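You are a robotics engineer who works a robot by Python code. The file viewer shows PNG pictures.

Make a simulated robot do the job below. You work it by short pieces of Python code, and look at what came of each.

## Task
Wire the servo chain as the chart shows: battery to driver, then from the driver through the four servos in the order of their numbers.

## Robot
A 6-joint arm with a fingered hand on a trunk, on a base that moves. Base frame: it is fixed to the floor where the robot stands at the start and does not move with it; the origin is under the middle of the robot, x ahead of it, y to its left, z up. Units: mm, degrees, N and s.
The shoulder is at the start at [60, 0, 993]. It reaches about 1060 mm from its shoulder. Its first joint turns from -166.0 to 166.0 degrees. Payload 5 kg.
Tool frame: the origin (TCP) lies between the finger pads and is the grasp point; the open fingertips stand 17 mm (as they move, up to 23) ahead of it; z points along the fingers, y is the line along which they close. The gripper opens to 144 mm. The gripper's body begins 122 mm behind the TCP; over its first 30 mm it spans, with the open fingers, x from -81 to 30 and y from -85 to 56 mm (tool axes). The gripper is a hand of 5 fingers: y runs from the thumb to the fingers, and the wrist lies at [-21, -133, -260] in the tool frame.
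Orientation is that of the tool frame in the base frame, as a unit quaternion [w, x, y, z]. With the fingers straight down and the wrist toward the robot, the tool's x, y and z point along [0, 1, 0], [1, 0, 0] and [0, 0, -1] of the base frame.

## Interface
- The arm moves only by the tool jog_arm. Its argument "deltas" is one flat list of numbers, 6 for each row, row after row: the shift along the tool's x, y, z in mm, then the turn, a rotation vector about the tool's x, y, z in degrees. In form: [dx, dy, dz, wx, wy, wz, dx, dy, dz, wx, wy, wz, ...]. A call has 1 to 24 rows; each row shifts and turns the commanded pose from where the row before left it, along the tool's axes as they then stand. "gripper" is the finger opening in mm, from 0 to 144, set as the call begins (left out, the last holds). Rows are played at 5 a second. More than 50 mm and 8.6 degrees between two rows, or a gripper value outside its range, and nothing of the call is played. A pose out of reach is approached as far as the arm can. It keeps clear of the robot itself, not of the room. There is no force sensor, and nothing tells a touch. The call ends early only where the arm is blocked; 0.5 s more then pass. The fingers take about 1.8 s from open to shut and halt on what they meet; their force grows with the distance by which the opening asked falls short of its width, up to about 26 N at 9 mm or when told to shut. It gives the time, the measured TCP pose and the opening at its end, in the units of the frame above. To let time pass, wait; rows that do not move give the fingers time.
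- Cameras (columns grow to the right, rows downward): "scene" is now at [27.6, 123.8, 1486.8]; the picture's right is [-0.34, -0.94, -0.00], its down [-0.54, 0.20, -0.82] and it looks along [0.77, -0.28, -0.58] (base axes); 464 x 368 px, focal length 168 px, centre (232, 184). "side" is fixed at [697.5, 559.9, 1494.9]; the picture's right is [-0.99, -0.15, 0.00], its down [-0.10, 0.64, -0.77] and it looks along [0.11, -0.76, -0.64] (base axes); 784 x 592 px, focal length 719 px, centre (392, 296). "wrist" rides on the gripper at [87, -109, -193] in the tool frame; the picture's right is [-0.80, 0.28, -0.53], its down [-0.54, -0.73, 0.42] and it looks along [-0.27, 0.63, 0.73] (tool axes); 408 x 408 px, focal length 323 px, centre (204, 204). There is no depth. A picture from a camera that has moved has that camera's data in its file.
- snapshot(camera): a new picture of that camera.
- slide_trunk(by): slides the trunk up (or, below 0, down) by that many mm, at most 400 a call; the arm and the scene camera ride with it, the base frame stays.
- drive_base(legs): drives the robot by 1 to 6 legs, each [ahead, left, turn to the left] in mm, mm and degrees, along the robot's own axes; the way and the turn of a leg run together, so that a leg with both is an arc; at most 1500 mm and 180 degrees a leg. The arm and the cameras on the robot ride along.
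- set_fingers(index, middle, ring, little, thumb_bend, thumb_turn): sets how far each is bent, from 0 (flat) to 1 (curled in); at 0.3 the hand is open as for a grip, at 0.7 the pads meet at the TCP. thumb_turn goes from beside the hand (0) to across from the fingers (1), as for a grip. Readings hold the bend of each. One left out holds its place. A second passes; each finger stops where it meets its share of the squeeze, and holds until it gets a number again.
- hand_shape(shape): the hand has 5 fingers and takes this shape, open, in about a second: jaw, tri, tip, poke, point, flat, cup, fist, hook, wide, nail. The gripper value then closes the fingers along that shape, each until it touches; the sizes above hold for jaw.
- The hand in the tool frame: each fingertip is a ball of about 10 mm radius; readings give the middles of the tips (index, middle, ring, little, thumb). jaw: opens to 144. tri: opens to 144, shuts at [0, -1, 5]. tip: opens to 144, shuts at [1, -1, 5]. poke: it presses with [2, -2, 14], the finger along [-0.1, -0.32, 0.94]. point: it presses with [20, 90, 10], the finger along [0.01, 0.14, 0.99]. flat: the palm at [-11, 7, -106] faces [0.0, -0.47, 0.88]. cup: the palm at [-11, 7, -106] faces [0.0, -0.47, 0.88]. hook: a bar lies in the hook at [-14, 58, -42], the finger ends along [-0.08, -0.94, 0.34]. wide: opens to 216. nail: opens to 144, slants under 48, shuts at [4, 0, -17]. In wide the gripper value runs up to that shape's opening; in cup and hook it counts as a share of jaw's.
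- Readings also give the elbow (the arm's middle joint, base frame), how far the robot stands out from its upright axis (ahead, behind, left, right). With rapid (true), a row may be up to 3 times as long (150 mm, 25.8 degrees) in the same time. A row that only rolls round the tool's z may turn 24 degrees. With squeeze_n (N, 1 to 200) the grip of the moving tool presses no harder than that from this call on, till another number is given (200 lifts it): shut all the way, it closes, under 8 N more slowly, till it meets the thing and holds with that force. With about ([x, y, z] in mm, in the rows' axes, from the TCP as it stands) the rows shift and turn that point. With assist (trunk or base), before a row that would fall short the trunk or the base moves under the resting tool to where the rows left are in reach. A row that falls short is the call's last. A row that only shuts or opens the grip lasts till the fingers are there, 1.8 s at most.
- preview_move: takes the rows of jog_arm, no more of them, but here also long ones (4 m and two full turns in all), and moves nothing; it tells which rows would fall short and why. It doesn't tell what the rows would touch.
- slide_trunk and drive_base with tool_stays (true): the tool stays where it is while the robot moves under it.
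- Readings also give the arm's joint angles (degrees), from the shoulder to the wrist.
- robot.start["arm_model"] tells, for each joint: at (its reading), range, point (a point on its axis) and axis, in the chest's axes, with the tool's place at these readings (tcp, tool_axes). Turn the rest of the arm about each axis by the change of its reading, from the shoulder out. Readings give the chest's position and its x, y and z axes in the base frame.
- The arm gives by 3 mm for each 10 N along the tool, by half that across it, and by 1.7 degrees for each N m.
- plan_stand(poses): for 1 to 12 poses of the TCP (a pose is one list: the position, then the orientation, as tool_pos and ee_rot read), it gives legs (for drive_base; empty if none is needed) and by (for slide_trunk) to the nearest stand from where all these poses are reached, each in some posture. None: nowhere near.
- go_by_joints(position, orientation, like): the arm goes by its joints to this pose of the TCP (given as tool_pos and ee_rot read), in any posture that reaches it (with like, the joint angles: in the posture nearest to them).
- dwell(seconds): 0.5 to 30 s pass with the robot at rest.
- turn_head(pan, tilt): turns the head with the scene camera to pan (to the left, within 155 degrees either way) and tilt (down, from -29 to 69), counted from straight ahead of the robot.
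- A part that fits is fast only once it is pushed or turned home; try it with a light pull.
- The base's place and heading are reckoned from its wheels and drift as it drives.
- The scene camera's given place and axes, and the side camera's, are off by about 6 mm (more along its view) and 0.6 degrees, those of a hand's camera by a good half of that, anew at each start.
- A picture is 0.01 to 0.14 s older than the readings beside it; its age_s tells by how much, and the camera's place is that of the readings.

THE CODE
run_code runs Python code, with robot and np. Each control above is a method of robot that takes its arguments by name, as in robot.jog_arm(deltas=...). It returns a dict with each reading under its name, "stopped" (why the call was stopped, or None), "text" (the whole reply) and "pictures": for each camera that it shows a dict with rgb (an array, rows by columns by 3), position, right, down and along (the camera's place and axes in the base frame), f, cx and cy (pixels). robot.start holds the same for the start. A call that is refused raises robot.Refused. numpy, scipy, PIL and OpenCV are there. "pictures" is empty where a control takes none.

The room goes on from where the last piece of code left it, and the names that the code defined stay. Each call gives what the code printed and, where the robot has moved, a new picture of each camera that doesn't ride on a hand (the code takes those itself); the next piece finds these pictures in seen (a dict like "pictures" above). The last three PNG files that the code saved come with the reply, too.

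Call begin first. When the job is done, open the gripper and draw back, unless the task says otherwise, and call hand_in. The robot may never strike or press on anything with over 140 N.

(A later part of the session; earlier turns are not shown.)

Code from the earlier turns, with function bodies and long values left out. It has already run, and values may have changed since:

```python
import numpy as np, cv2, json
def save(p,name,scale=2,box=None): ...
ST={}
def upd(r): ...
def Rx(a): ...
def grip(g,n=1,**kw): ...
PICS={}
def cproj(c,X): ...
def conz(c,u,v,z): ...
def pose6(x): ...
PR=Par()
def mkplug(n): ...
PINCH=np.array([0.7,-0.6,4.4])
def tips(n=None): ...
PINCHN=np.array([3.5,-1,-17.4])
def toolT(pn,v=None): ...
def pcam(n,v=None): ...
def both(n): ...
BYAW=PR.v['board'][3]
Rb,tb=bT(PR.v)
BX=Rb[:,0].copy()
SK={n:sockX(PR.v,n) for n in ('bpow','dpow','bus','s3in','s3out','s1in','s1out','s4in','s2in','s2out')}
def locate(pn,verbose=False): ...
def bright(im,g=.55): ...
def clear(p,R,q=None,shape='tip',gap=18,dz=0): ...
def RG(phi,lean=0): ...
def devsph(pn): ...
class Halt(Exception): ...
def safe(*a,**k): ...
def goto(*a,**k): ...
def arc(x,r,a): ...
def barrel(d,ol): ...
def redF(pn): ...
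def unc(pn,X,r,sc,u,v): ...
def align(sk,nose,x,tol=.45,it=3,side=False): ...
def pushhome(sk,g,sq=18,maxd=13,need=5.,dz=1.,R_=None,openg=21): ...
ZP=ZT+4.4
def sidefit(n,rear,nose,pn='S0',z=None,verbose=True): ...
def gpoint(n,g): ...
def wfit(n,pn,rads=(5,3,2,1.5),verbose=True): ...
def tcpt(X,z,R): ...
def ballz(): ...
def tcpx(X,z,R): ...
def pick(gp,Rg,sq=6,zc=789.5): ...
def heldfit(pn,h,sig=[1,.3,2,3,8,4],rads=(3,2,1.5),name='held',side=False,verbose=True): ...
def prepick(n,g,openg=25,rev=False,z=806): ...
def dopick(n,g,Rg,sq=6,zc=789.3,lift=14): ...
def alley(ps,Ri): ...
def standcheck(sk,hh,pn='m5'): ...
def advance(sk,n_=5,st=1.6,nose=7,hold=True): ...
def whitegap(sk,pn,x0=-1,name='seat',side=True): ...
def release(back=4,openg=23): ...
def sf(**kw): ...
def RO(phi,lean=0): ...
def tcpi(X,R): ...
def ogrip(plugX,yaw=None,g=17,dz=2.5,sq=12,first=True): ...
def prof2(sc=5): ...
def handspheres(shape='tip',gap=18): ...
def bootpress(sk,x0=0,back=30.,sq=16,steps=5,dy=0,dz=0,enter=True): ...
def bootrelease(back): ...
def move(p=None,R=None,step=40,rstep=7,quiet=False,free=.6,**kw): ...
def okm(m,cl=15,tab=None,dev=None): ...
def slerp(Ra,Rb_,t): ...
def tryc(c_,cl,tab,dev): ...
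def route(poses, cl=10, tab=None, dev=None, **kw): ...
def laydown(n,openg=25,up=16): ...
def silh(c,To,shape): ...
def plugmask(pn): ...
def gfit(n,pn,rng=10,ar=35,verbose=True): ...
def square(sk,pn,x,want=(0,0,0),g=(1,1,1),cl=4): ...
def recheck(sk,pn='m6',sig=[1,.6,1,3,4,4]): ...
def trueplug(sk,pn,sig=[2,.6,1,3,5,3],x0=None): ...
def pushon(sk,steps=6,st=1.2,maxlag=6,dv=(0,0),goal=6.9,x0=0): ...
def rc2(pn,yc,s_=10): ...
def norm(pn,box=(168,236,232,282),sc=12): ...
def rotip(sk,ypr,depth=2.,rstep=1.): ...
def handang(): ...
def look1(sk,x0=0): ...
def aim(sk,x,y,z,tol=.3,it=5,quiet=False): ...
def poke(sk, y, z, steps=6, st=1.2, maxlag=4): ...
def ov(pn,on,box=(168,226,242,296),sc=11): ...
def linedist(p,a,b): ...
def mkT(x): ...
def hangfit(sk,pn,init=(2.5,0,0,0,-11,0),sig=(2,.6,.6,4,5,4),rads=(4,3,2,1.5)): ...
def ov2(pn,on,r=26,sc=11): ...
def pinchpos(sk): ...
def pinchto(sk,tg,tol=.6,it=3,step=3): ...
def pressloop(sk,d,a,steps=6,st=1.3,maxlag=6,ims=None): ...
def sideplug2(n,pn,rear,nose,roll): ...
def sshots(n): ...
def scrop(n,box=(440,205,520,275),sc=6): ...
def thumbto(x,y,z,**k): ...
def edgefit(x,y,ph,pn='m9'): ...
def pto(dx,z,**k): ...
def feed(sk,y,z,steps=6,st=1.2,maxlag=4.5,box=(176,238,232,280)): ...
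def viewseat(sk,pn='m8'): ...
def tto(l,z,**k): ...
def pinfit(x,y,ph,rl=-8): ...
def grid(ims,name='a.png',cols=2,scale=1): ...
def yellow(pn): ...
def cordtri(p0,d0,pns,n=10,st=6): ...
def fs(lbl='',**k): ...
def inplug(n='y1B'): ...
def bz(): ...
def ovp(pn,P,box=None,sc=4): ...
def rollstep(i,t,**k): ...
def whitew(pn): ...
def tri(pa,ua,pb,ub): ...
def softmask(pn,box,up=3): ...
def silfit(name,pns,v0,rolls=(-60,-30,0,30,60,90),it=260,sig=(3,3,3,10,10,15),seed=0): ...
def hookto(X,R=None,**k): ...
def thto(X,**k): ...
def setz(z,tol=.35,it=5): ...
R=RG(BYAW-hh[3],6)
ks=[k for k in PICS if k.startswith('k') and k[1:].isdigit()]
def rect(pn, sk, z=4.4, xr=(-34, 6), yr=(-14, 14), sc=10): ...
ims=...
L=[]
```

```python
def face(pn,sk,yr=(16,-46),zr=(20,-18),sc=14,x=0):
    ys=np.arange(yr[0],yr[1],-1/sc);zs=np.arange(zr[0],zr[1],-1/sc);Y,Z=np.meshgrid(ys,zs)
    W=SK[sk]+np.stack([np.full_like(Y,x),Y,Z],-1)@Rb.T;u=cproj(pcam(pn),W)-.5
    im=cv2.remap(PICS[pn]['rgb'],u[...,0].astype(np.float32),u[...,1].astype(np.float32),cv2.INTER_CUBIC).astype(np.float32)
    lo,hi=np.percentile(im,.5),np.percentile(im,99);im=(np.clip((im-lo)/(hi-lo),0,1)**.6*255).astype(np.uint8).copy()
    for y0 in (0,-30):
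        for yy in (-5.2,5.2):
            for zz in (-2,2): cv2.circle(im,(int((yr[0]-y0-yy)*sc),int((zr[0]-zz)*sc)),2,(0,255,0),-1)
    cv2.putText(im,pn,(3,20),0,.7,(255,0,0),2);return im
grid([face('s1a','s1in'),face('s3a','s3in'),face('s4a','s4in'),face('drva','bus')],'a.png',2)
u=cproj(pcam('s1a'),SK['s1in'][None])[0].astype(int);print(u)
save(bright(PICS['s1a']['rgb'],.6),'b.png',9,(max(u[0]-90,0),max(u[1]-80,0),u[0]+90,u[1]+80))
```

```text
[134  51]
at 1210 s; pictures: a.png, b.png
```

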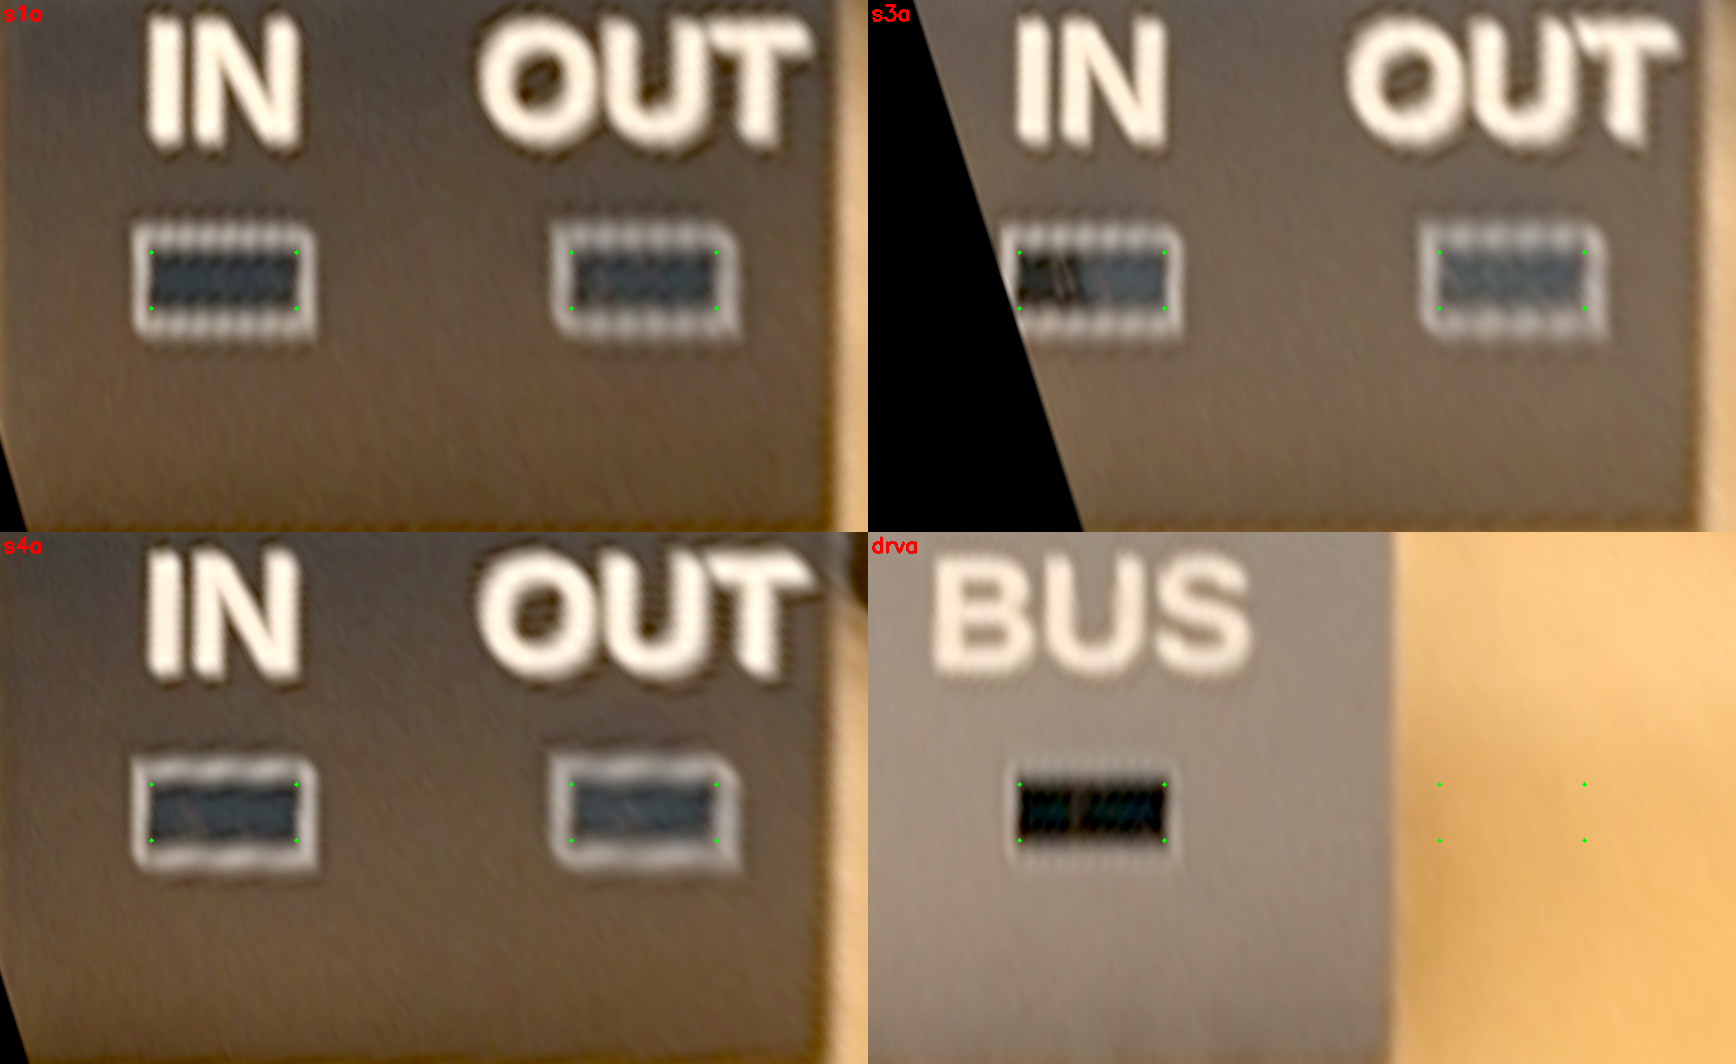

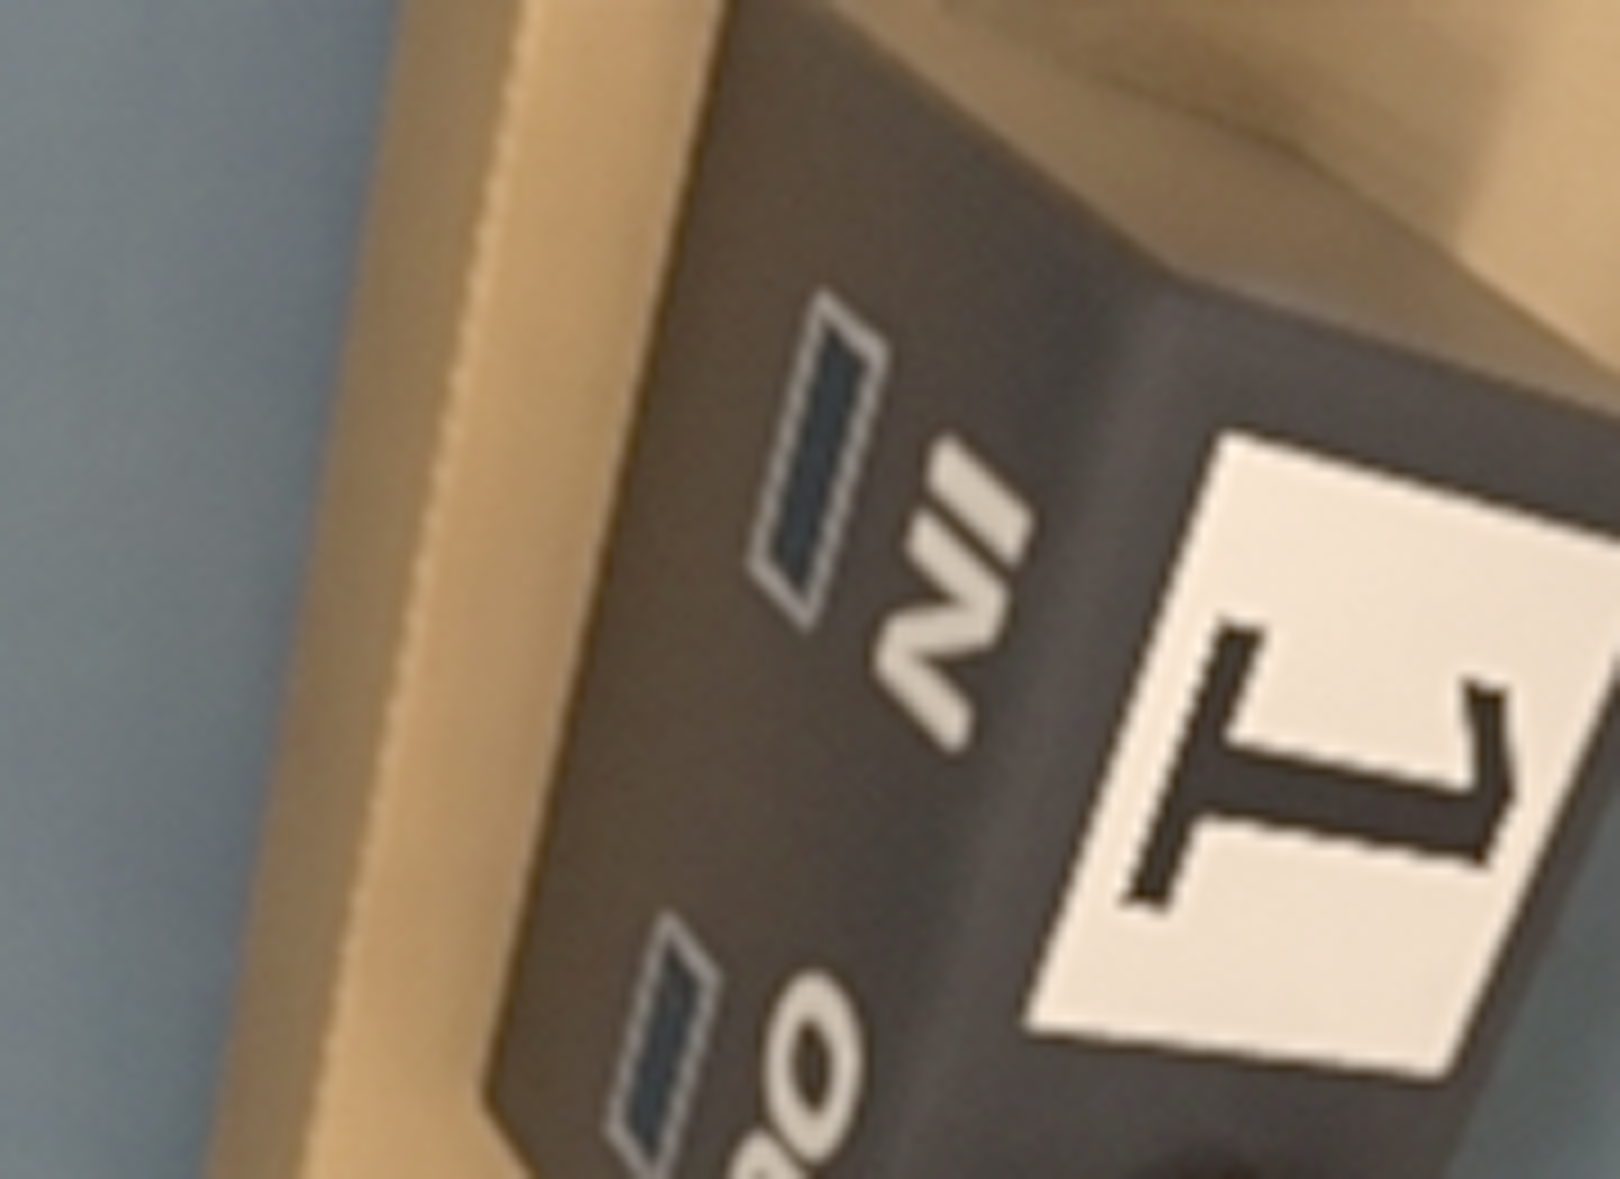

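```python
devsph('q');X=conz(pcam('q'),110+322/5,180+535/5,788);print(X)
PR.add('y1B',[X[0],X[1],ZP,150,0,0],[6,6,.01,15,.01,.01]);mkplug('y1B');gfit('y1B','q');print(gpoint('y1B',28),gpoint('y1B',-7))
def topview(pn,xr=(620,800),yr=(-160,-520),z=782,sc=3):
    xs=np.arange(xr[1],xr[0],-1/sc);ys=np.arange(yr[0],yr[1],-1/sc);Y,X=np.meshgrid(ys,xs)
    u=cproj(pcam(pn),np.stack([X,Y,np.full_like(X,z)],-1))-.5
    im=bright(cv2.remap(PICS[pn]['rgb'],u[...,0].astype(np.float32),u[...,1].astype(np.float32),cv2.INTER_CUBIC),.7).copy()
    for x in range(int(np.ceil(xr[0]/20)*20),xr[1],20): i=int((xr[1]-x)*sc);im[min(i,im.shape[0]-1),::8]=(0,255,0);cv2.putText(im,str(x),(2,i),0,.45,(0,255,0),1)
    for y in range(int(np.ceil(yr[1]/20)*20),yr[0],20): i=int((yr[0]-y)*sc);im[::8,min(i,im.shape[1]-1)]=(0,255,0);cv2.putText(im,str(y),(i-15,12),0,.4,(0,255,0),1)
    return im
R=RG(BYAW,10);safe([(tcpx([725,-420],895,R),R)],cl=6,step=10,rstep=3);both('q2');locate('q2')
grid([topview('q2',sc=4),topview('Sq2',sc=4)],'a.png',1);save(ov2('q',['y1B'],34,8),'b.png',1)
```

```text
[ 707.4 -403.9  788. ]
  search [ 704.3 -406.7  784.4  139.     0.     0. ] 547.0
  y1B @ q [ 705.1 -406.4  784.4  139.1   -0.     0. ]
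[ 726.3 -424.8  784.4] [ 699.8 -401.9  784.4]
at [ 718.6 -421.2  878.4] err [ 0.1 -0.6 -0.1] [ 0.2 -0.   0.1] gap 16.8 J [2.0, 37.0, 0.0, 104.1, -63.2, 68.8, 99.1]
Traceback (most recent call last):
  File "code249", line 10, in <module>
    R=RG(BYAW,10);safe([(tcpx([725,-420],895,R),R)],cl=6,step=10,rstep=3);both('q2');locate('q2')
                                                                                     ~~~~~~^^^^^^
  File "code49", line 2, in locate
    ons=[o for o in ('s3','s1','s4','s2','drv','bat') if np.linalg.norm(pcam(pn)[0]-(Rb@OBJ[o][1](PR.v)[0][0][0]+tb))<420]
                                                                                        ~~~~~~~~~^^^^^^
  File "code28", line 22, in f
    return rect(cx-hx,cx+hx,y-hy,y+hy,0),bT(v),devboxes(v)
           ~~~~^^^^^^^^^^^^^^^^^^^^^^^^^
  File "code246", line 3, in rect
    xs=np.arange(xr[0],xr[1],1/sc);ys=np.arange(yr[1],yr[0],-1/sc);X,Y=np.meshgrid(xs,ys)
                 ~~^^^
IndexError: invalid index to scalar variable.
at 1212 s; pictures: scene, side
```

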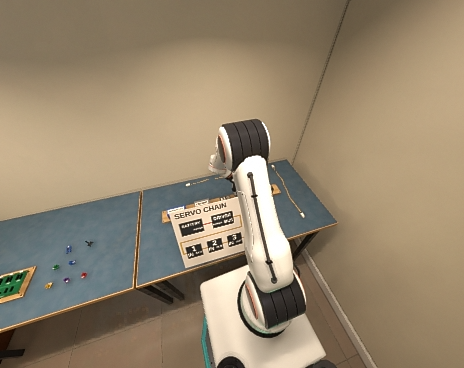

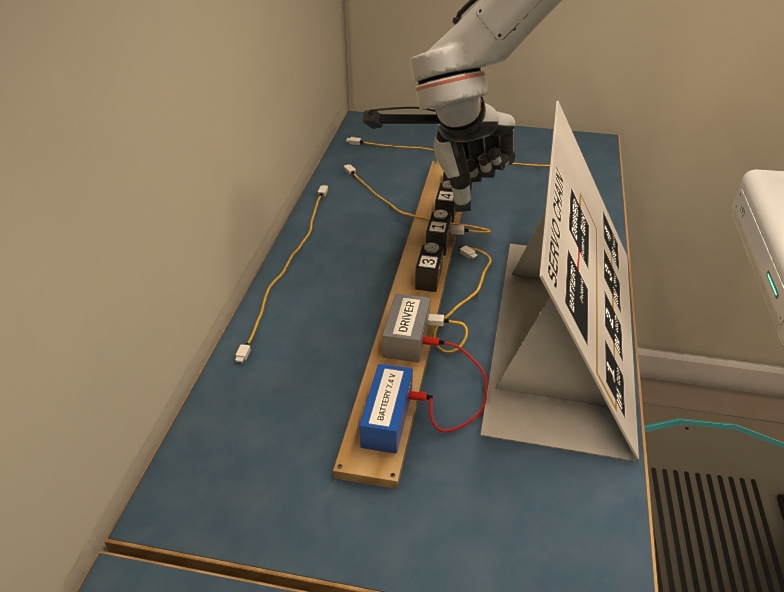

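```python
import linecache,re
rectv=rect
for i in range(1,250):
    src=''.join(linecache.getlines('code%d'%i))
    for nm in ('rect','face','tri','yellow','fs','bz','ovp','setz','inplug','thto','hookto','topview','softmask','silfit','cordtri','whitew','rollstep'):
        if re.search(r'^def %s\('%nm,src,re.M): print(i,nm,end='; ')
print()
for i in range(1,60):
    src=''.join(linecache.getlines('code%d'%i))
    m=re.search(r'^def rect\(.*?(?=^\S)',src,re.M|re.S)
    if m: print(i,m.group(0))
```

```text
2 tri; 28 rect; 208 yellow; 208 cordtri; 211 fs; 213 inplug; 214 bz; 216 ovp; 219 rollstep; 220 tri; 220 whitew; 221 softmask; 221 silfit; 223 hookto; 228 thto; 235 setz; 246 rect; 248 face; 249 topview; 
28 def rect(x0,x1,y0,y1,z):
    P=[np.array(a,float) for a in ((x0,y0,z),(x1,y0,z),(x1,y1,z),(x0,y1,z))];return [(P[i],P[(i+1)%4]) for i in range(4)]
at 1212 s; pictures: none, as the robot has not moved
```

```python
def rect(x0,x1,y0,y1,z):
    P=[np.array(a,float) for a in ((x0,y0,z),(x1,y0,z),(x1,y1,z),(x0,y1,z))];return [(P[i],P[(i+1)%4]) for i in range(4)]
locate('q2')
grid([topview('q2',sc=4),topview('Sq2',sc=4)],'a.png',1)
```

```text
at 1212 s; pictures: a.png
```

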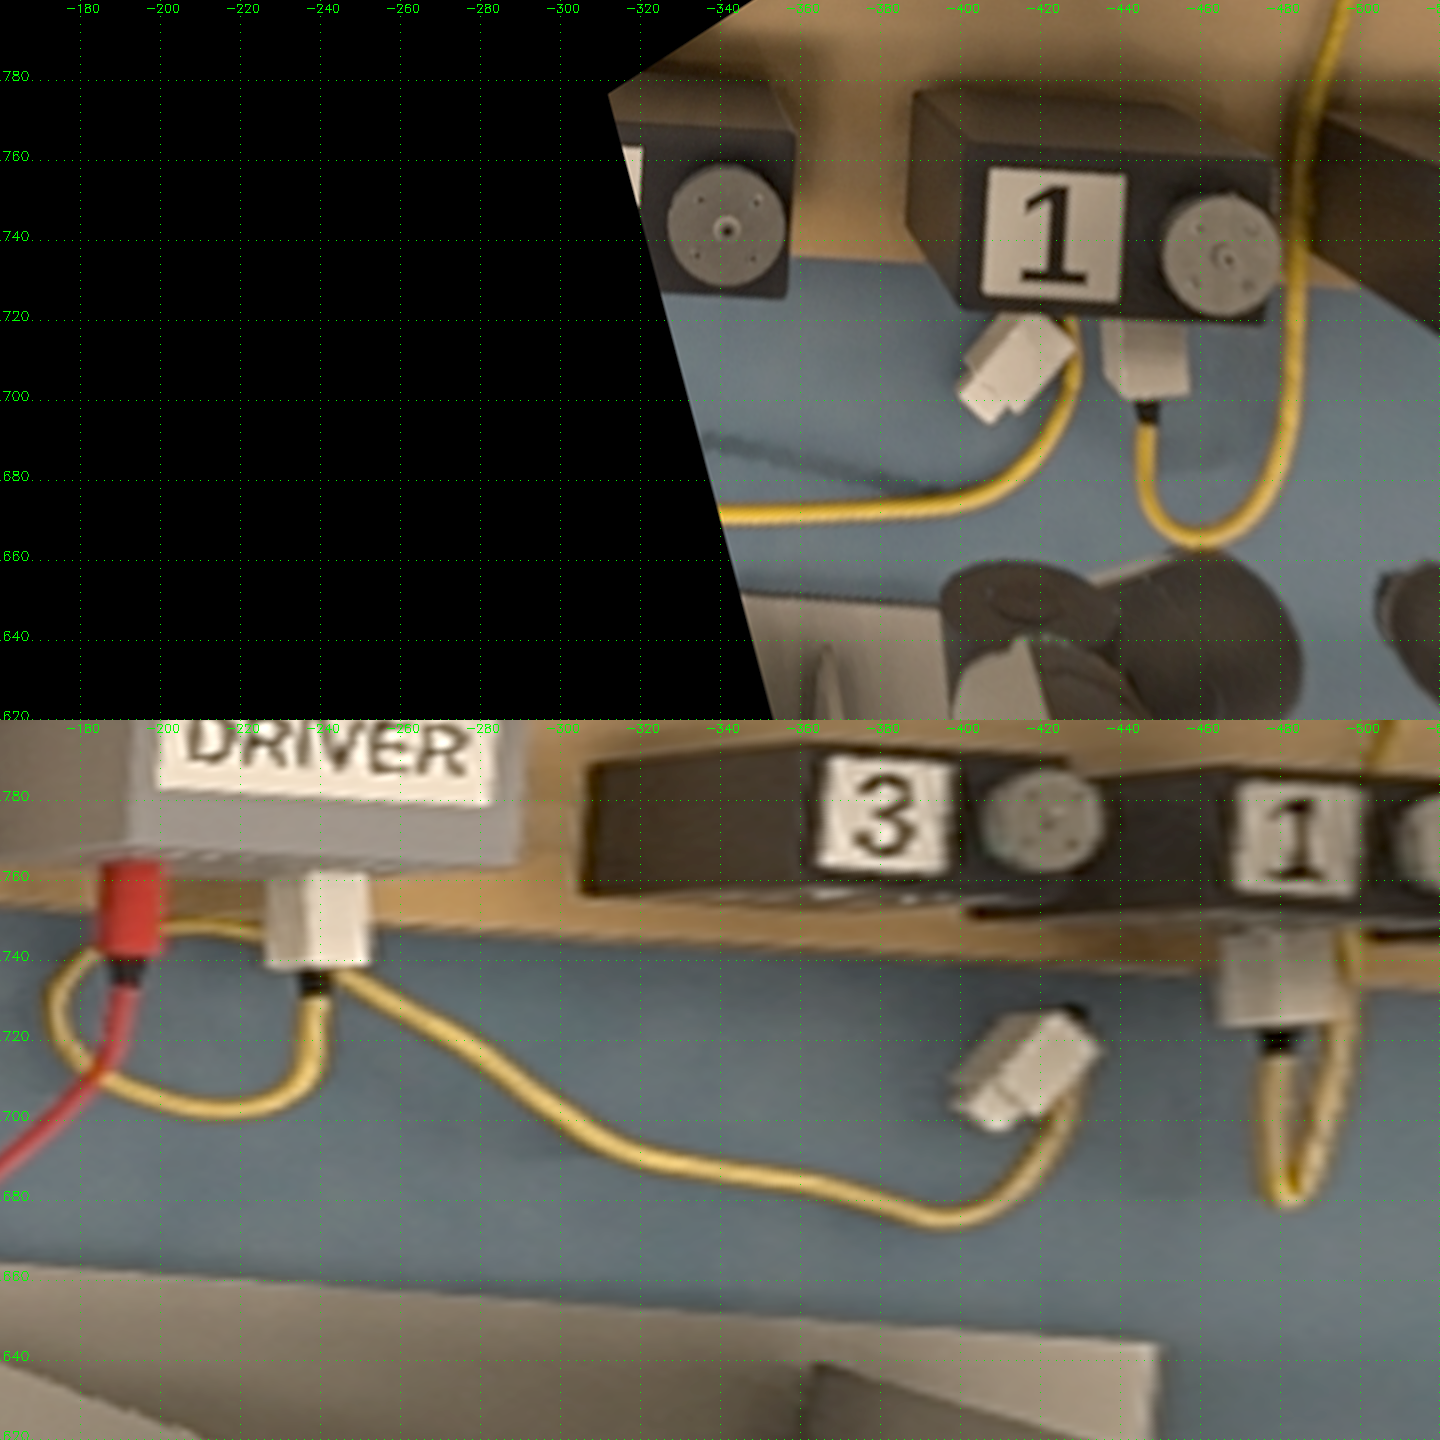

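```python
upd(robot.hand_shape(shape='tip'));r=grip(70,n=5,squeeze_n=6);print(r['fingertips'])
th=tips()[1].copy();th[0]=-.5;th[2]=4.5
Rp,tp=pose6(PR.v['y1B']);C0=tp+Rp@[-10,-4.5,0];print(C0)
for yaw in (-35,-25,-15):
  for L_ in (0,6,12):
    R=RG(yaw,L_);print(yaw,L_,clear(np.r_[C0[:2],797]-R@th,R,None,'tip',70),clear(np.r_[C0[:2]+[-5,70],797]-R@th,R,None,'tip',70),np.round(np.r_[C0[:2],797]+R@(tips()[0]-th)))
```

```text
[[-0.2, 44.7, 5.9], [-13.5, -4.6, -67.3], [-35.5, -10.2, -78.6], [-50.7, -11.7, -88.2], [0.2, -46.4, 3.6]]
[ 715.6 -409.6  784.4]
-35 0 {'chart': 41, 'dev': 6, 'table': 6, 'wall': 183, 'rwall': 372} {'chart': -10, 'dev': 15, 'table': 6, 'wall': 192, 'rwall': 442} [ 664. -484.  796.]
-35 6 {'chart': 53, 'dev': 4, 'table': 6, 'wall': 165, 'rwall': 370} {'chart': -7, 'dev': 12, 'table': 6, 'wall': 174, 'rwall': 439} [ 663. -484.  796.]
-35 12 {'chart': 61, 'dev': -1, 'table': 6, 'wall': 148, 'rwall': 367} {'chart': 1, 'dev': 7, 'table': 6, 'wall': 157, 'rwall': 437} [ 663. -484.  796.]
-25 0 {'chart': 46, 'dev': 9, 'table': 6, 'wall': 187, 'rwall': 363} {'chart': 4, 'dev': 18, 'table': 6, 'wall': 196, 'rwall': 432} [ 677. -492.  796.]
-25 6 {'chart': 64, 'dev': 5, 'table': 6, 'wall': 167, 'rwall': 361} {'chart': 10, 'dev': 13, 'table': 6, 'wall': 176, 'rwall': 431} [ 677. -492.  796.]
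-25 12 {'chart': 72, 'dev': 0, 'table': 6, 'wall': 149, 'rwall': 360} {'chart': 17, 'dev': 8, 'table': 6, 'wall': 158, 'rwall': 429} [ 677. -492.  796.]
-15 0 {'chart': 45, 'dev': 12, 'table': 6, 'wall': 194, 'rwall': 357} {'chart': 12, 'dev': 20, 'table': 6, 'wall': 203, 'rwall': 427} [ 692. -498.  796.]
-15 6 {'chart': 67, 'dev': 7, 'table': 6, 'wall': 174, 'rwall': 356} {'chart': 20, 'dev': 15, 'table': 6, 'wall': 183, 'rwall': 426} [ 692. -498.  796.]
-15 12 {'chart': 77, 'dev': 2, 'table': 6, 'wall': 154, 'rwall': 355} {'chart': 29, 'dev': 8, 'table': 6, 'wall': 163, 'rwall': 425} [ 692. -498.  796.]
at 1216 s; pictures: scene, side
```

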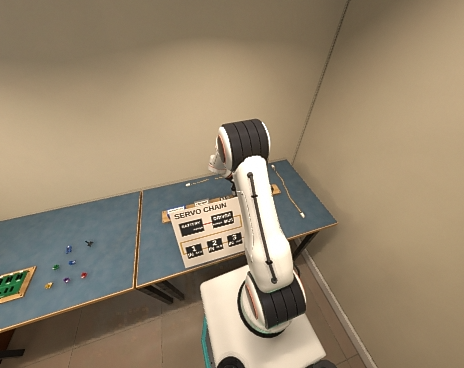

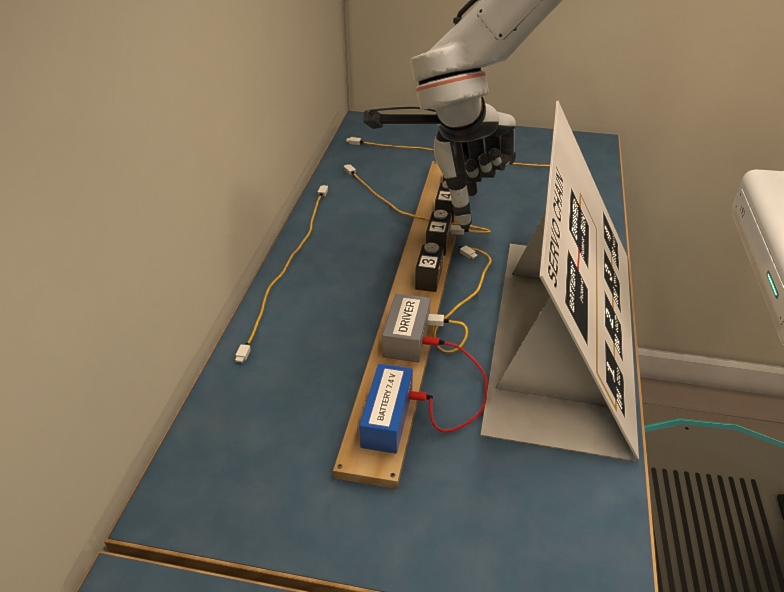

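```python
r=grip(110,n=5);th=tips()[1].copy();print(tips().tolist());th[0]=-.3;th[2]=4
R=RG(-15,2);C0=(tp+Rp@[-9,-3,0])[:2]
def thp(X): return np.array(X,float)-R@th
print(clear(thp([*C0,797]),R,None,'tip',110),clear(thp([C0[0]-4,C0[1]+55,797]),R,None,'tip',110),np.round(np.r_[C0,797]+R@(tips()[0]-th)))
safe([(thp([C0[0]-2,C0[1]+6,860]),R),(thp([C0[0]-1,C0[1]+4,822]),R),(thp([*C0,806]),R)],cl=3,step=8,rstep=3)
both('q');locate('q');print(np.round(ST['p']+ST['R']@th,1))
grid([ovp('q',(ST['p']+ST['R']@th)[None],(100,250,260,400),5),scrop('Sq',(420,200,520,290),8)],'a.png')
```

```text
[[-0.3, 64.8, 6.0], [-0.1, -65.7, 5.7]]
{'chart': 48, 'dev': 14, 'table': 6, 'wall': 193, 'rwall': 318} {'chart': 31, 'dev': 21, 'table': 6, 'wall': 200, 'rwall': 372} [ 680. -536.  795.]
at [ 697.  -474.6  810.3] err [-0.3 -0.9  0.3] [ 0.3 -0.1  0.2] gap 111.8 J [8.2, 42.7, 0.0, 107.7, -66.4, 57.8, 121.3]
[ 713.4 -411.   806.7]
at 1222 s; pictures: scene, side, a.png
```

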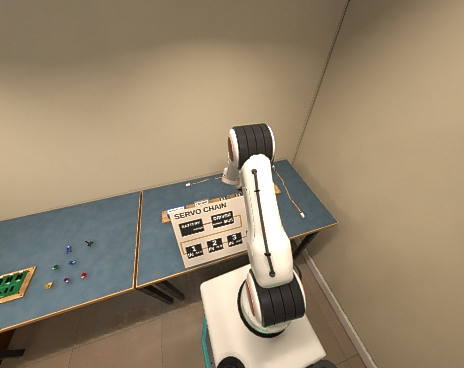

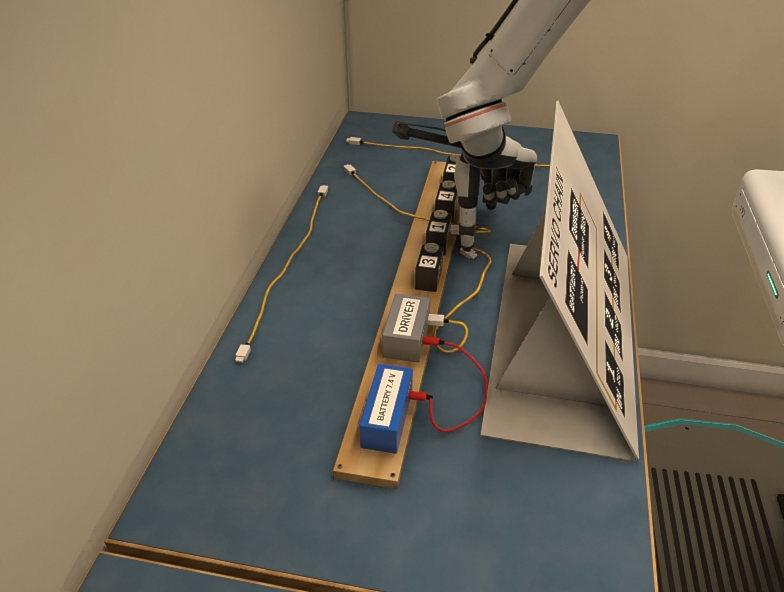

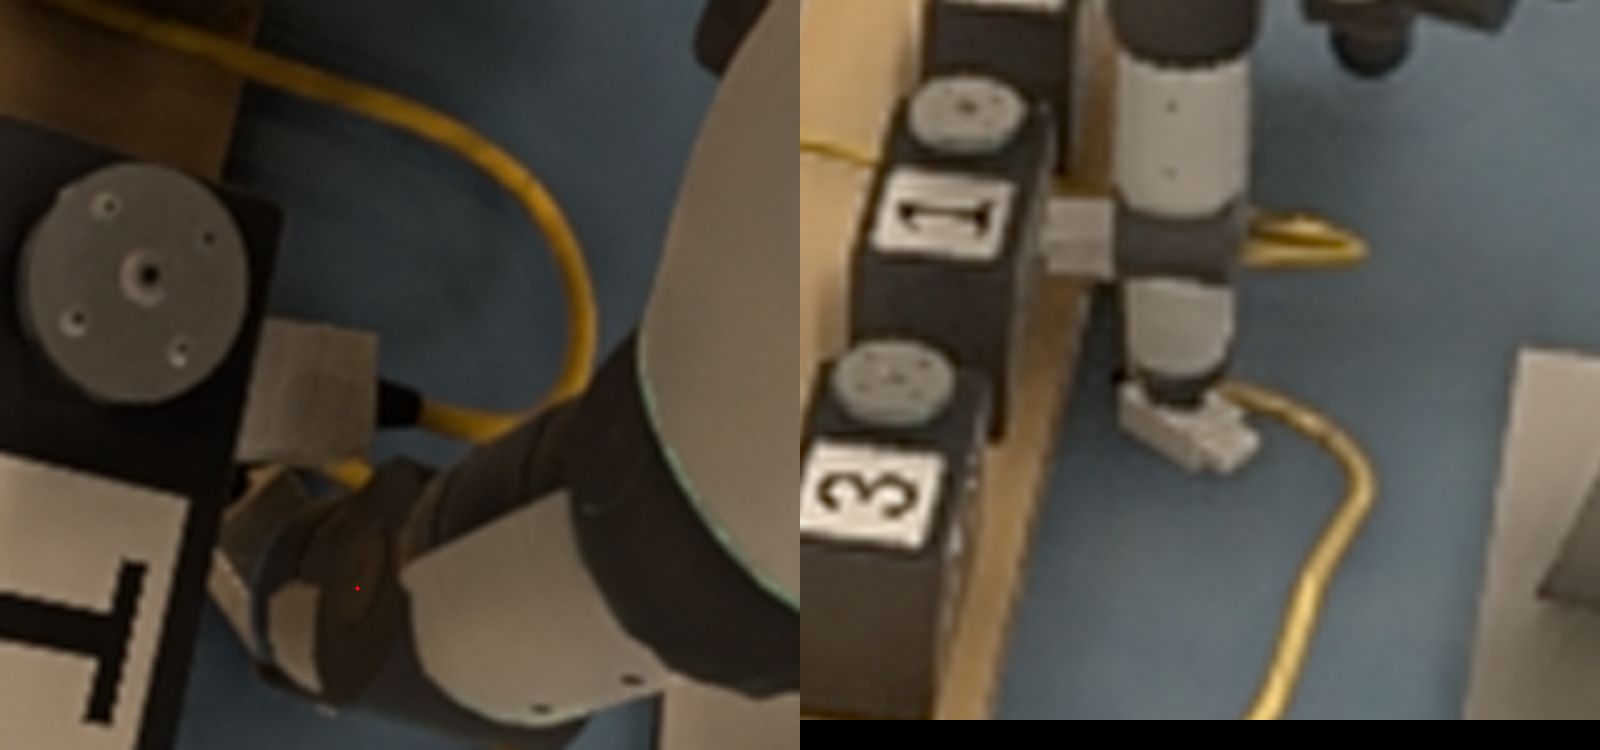

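```python
R=RG(-15,2)@Rx(-2.5);print(np.round(np.r_[C0,797]+R@(tips()[0]-th)))
def thw(): return ST['p']+ST['R']@th
for z in (803,801,799.5,798,797):
    move(thp([*C0,z]),R,step=2,rstep=1.5,quiet=True,free=0);print(z,np.round(thw(),1),tips()[1])
ims=[]
for dy in (7,15):
    move(thp([C0[0]-dy*.1,C0[1]+dy,797]),R,step=2,quiet=True,free=0);both('q');print(np.round(thw(),1),tips()[1]);ims+=[norm('q',(110,290,230,408),5),scrop('Sq',(440,225,510,285),10)]
grid(ims,'a.png')
```

```text
[ 680. -536.  801.]
803 [ 715.9 -411.2  803.9] [ -0.1 -65.7   5.7]
801 [ 714.5 -410.1  801.4] [ -0.1 -65.7   5.7]
799.5 [ 715.3 -410.7  801.2] [  0.2 -67.5   4.1]
798 [ 716.4 -409.7  799.5] [ -0.5 -66.7   3.5]
797 [ 716.2 -410.1  799.8] [ -0.2 -67.3   4.7]
[ 714.7 -405.   800.6] [  0.7 -63.7   5.2]
[ 713.3 -394.6  795.9] [  0.2 -65.3   4.1]
at 1228 s; pictures: scene, side, a.png
```

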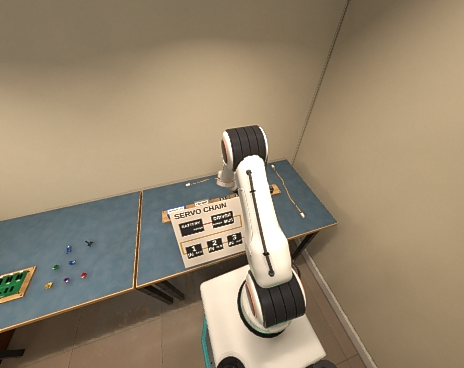

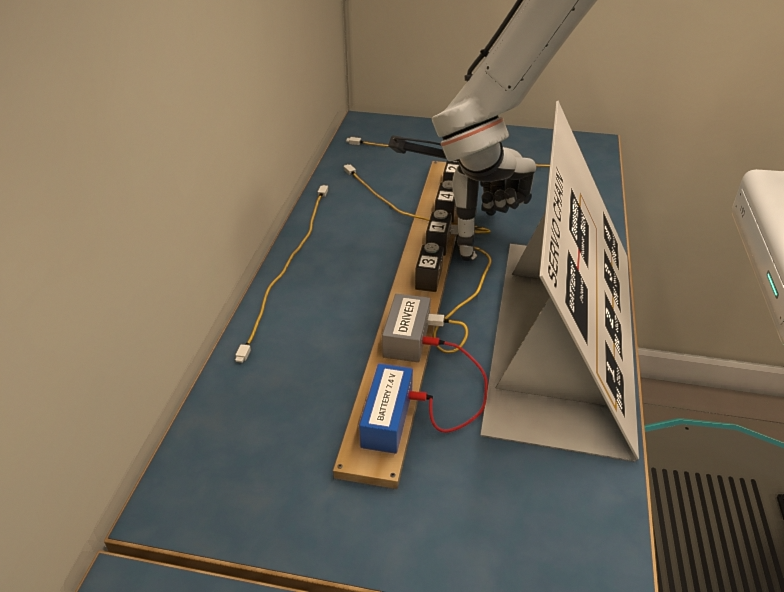

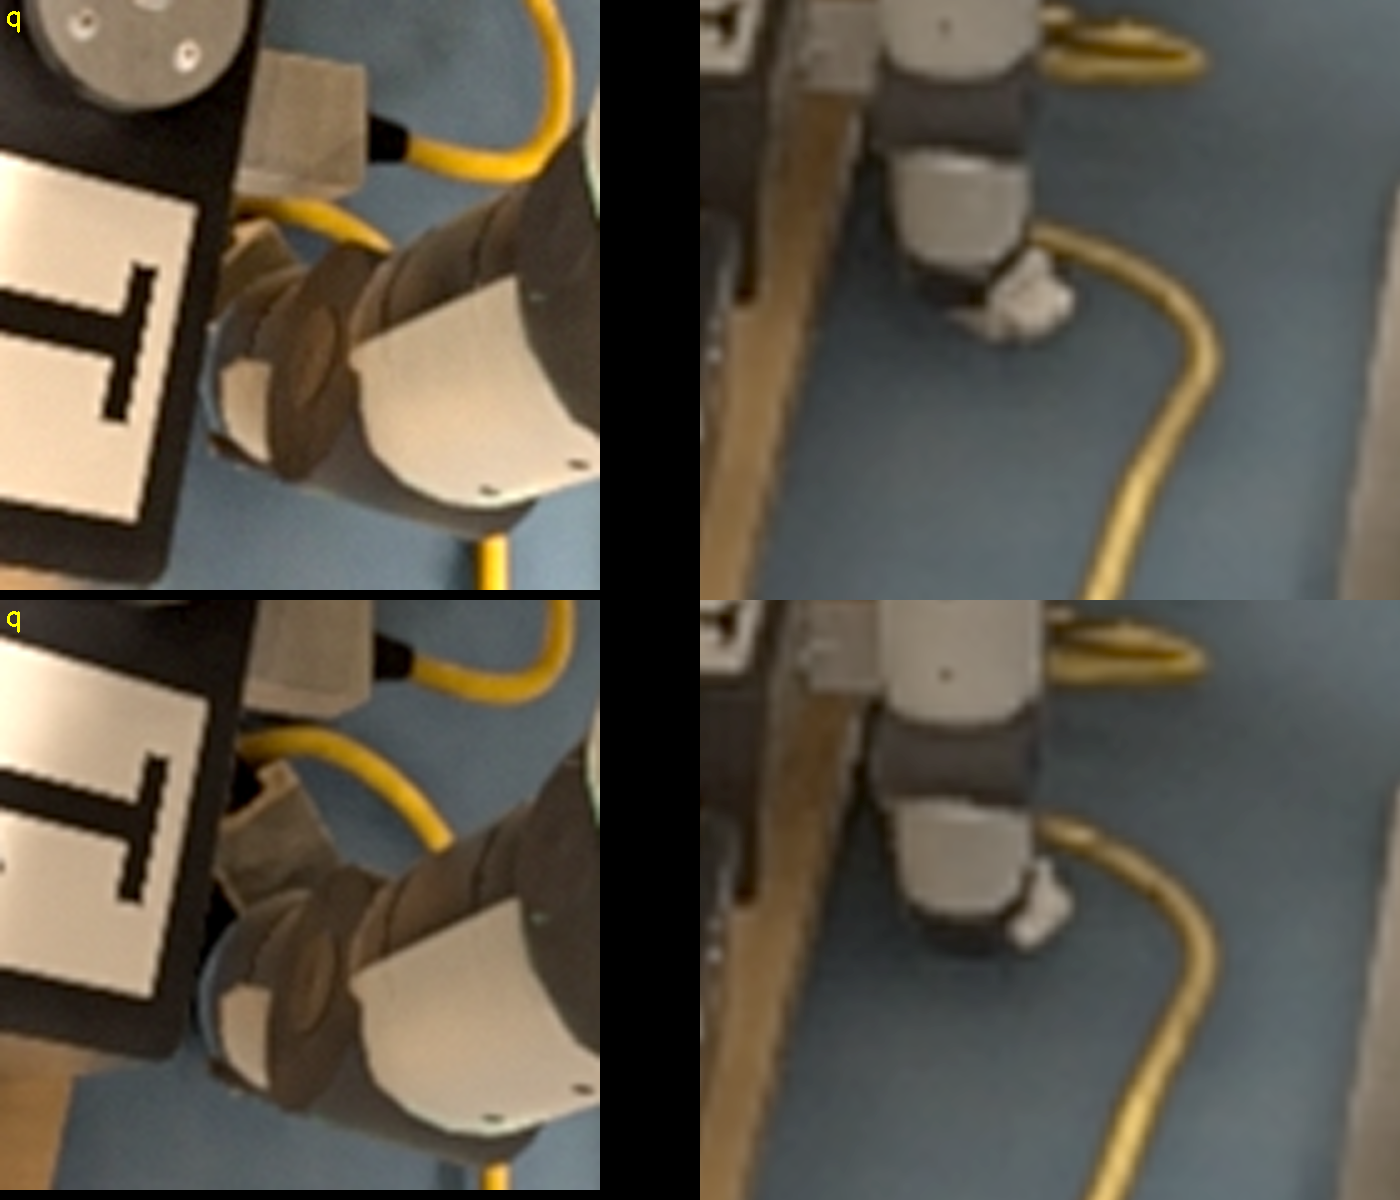

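```python
move(thp([712,-392,808]),R,step=3,quiet=True,free=.4)
R=RG(-20,2)@Rx(-14);print(clear(thp([700,-424,795]),R,None,'tip',110),clear(thp([710,-370,795]),R,None,'tip',110))
safe([(thp([706,-392,812]),R)],cl=4,step=6,rstep=2)
both('q');locate('q');devsph('q');gfit('y1B','q',rng=3,ar=10)
grid([ov2('q',['y1B'],40,7),scrop('Sq',(440,225,510,285),10)],'a.png')
```

```text
{'chart': 45, 'dev': 21, 'table': 5, 'wall': 191, 'rwall': 320} {'chart': 30, 'dev': 15, 'table': 5, 'wall': 184, 'rwall': 375}
at [ 686.4 -451.2  832.6] err [0.9 0.1 0.8] [-0.  -0.1 -0.3] gap 109.9 J [-0.6, 46.6, 0.0, 103.6, -73.9, 78.5, 125.1]
  search [ 703.6 -405.1  784.4  145.1   -0.     0. ] 480.0
  y1B @ q [ 704.9 -405.2  784.4  138.9   -0.     0. ]
at 1231 s; pictures: scene, side, a.png
```

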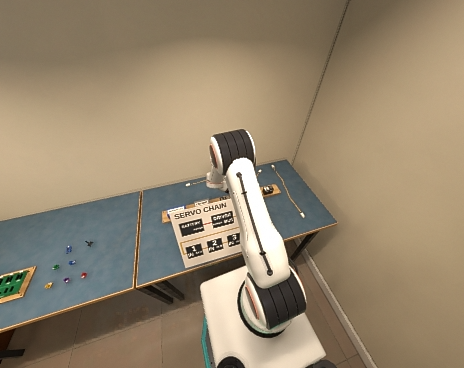

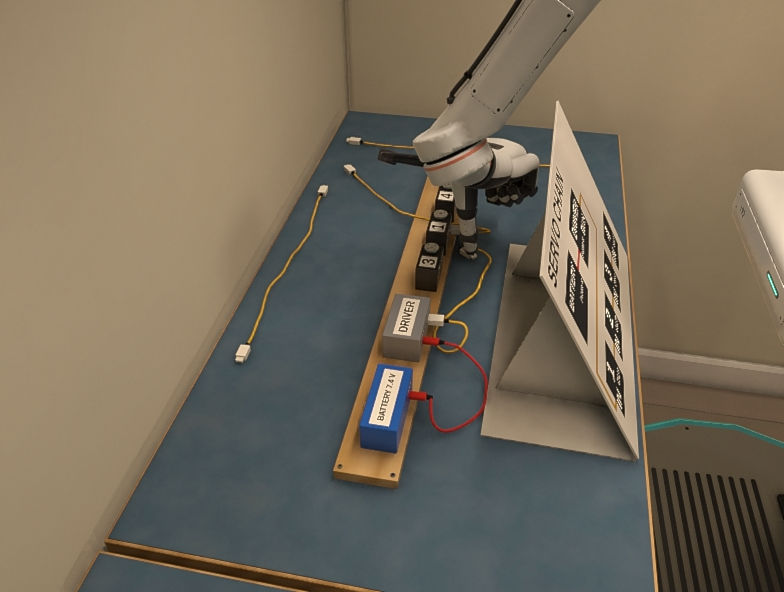

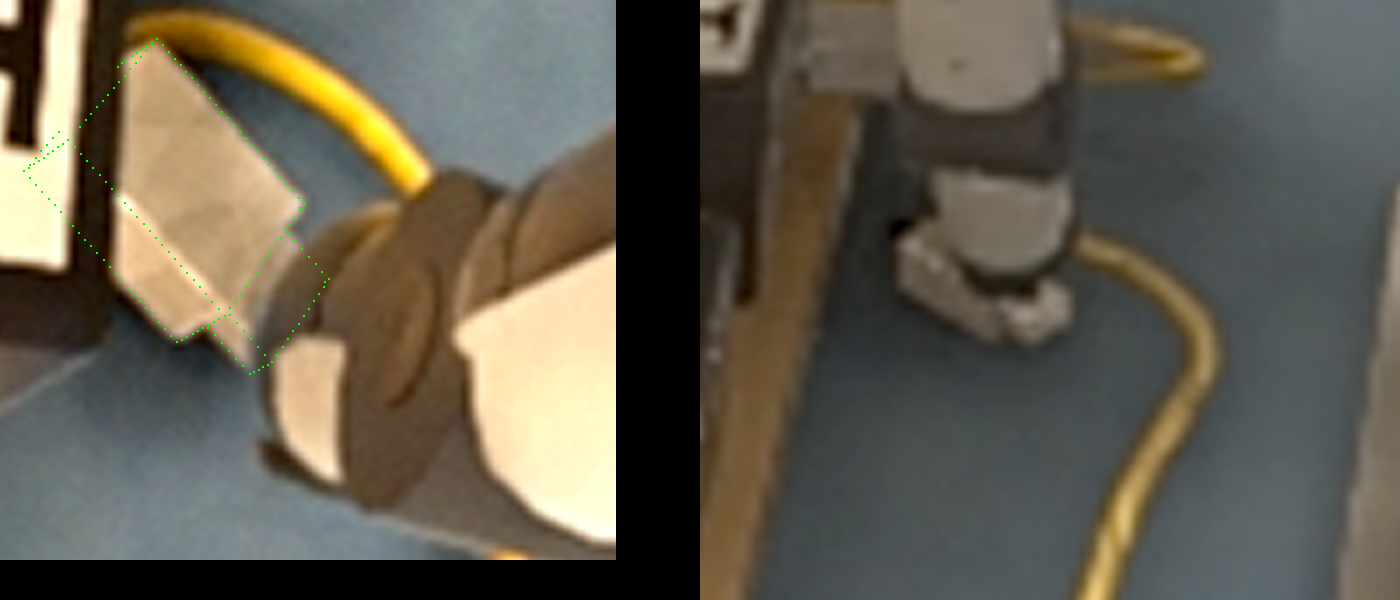

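```python
def thgo(X,st=2,free=0):
    move(thp(X),R,step=st,quiet=True,free=free);print(np.round(thw(),1),end=' ')
thgo([704,-408,807],4,.4);thgo([703,-426,804.5],4,.3);thgo([703,-426.5,797.5]);ims=[]
both('q');ims+=[norm('q',(110,280,240,400),5)]
thgo([705,-416,796.5]);both('q');ims+=[norm('q',(110,280,240,400),5)]
thgo([707,-404,796]);both('q');ims+=[norm('q',(110,280,240,400),5),scrop('Sq',(440,225,510,285),10)]
grid(ims,'a.png')
```

```text
[ 704.5 -407.3  807.5] [ 702.7 -426.7  805. ] [ 702.5 -426.6  797.1] [ 704.5 -414.8  796.6] [ 706.  -404.3  796.3]
at 1238 s; pictures: scene, side, a.png
```

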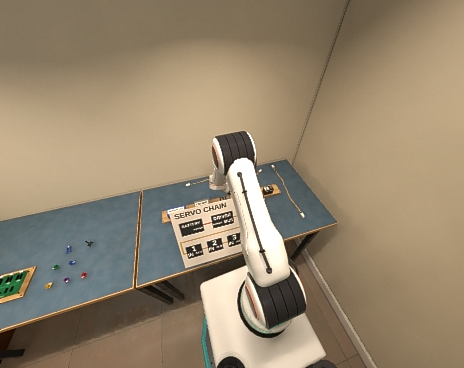

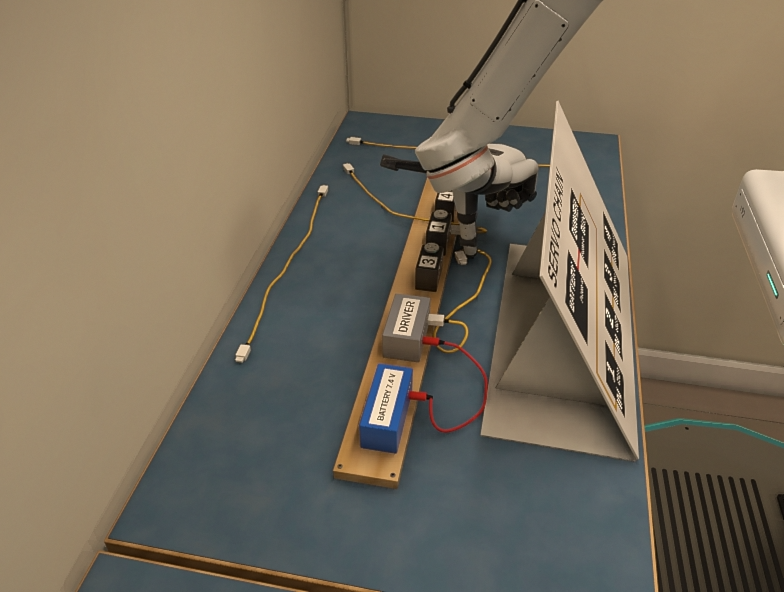

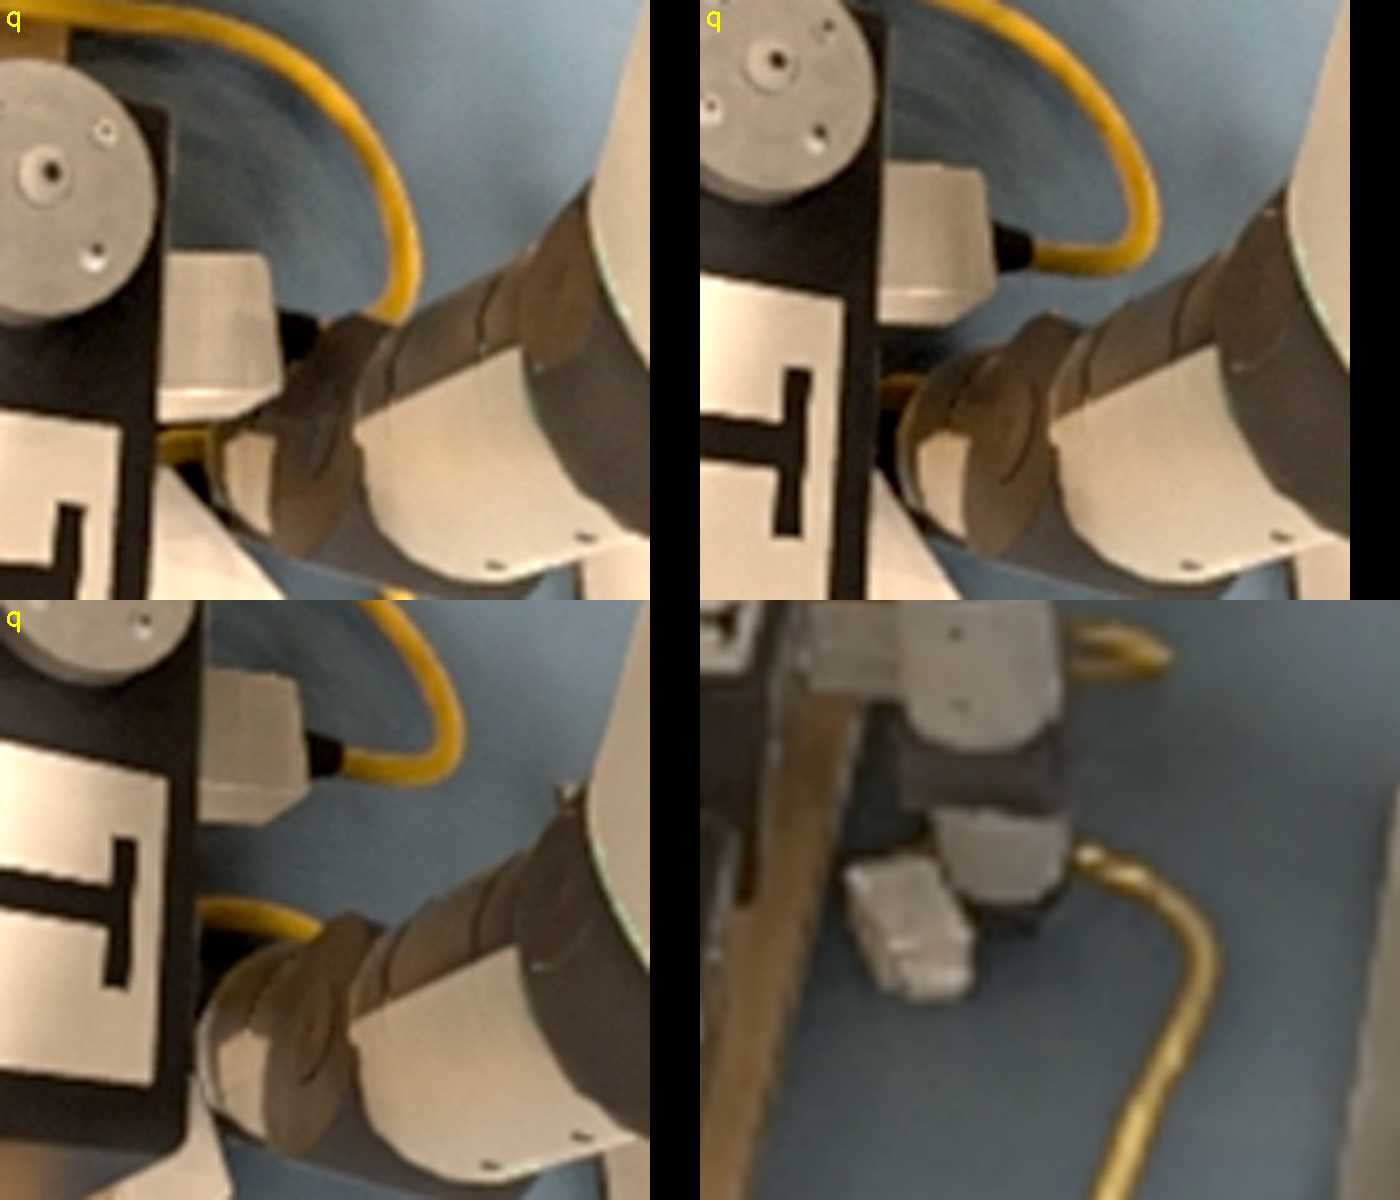

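```python
thgo([707,-408,806],3,.3);thgo([713,-424,805],3,.3);thgo([713,-425,795.5]);ims=[]
both('q');ims+=[scrop('Sq',(430,225,510,305),8)]
for X in ([714,-405,795],[714,-385,795],[712,-362,795]):
    thgo(X,3);both('q');ims+=[scrop('Sq',(430,225,510,305),8)]
grid(ims,'a.png')
```

```text
[ 706.6 -408.4  805.2] [ 713.7 -423.9  804.9] [ 712.8 -422.2  796. ] [ 714.6 -406.2  795.6] [ 713.5 -384.2  795.3] [ 713.4 -361.6  795.4]
at 1248 s; pictures: scene, side, a.png
```

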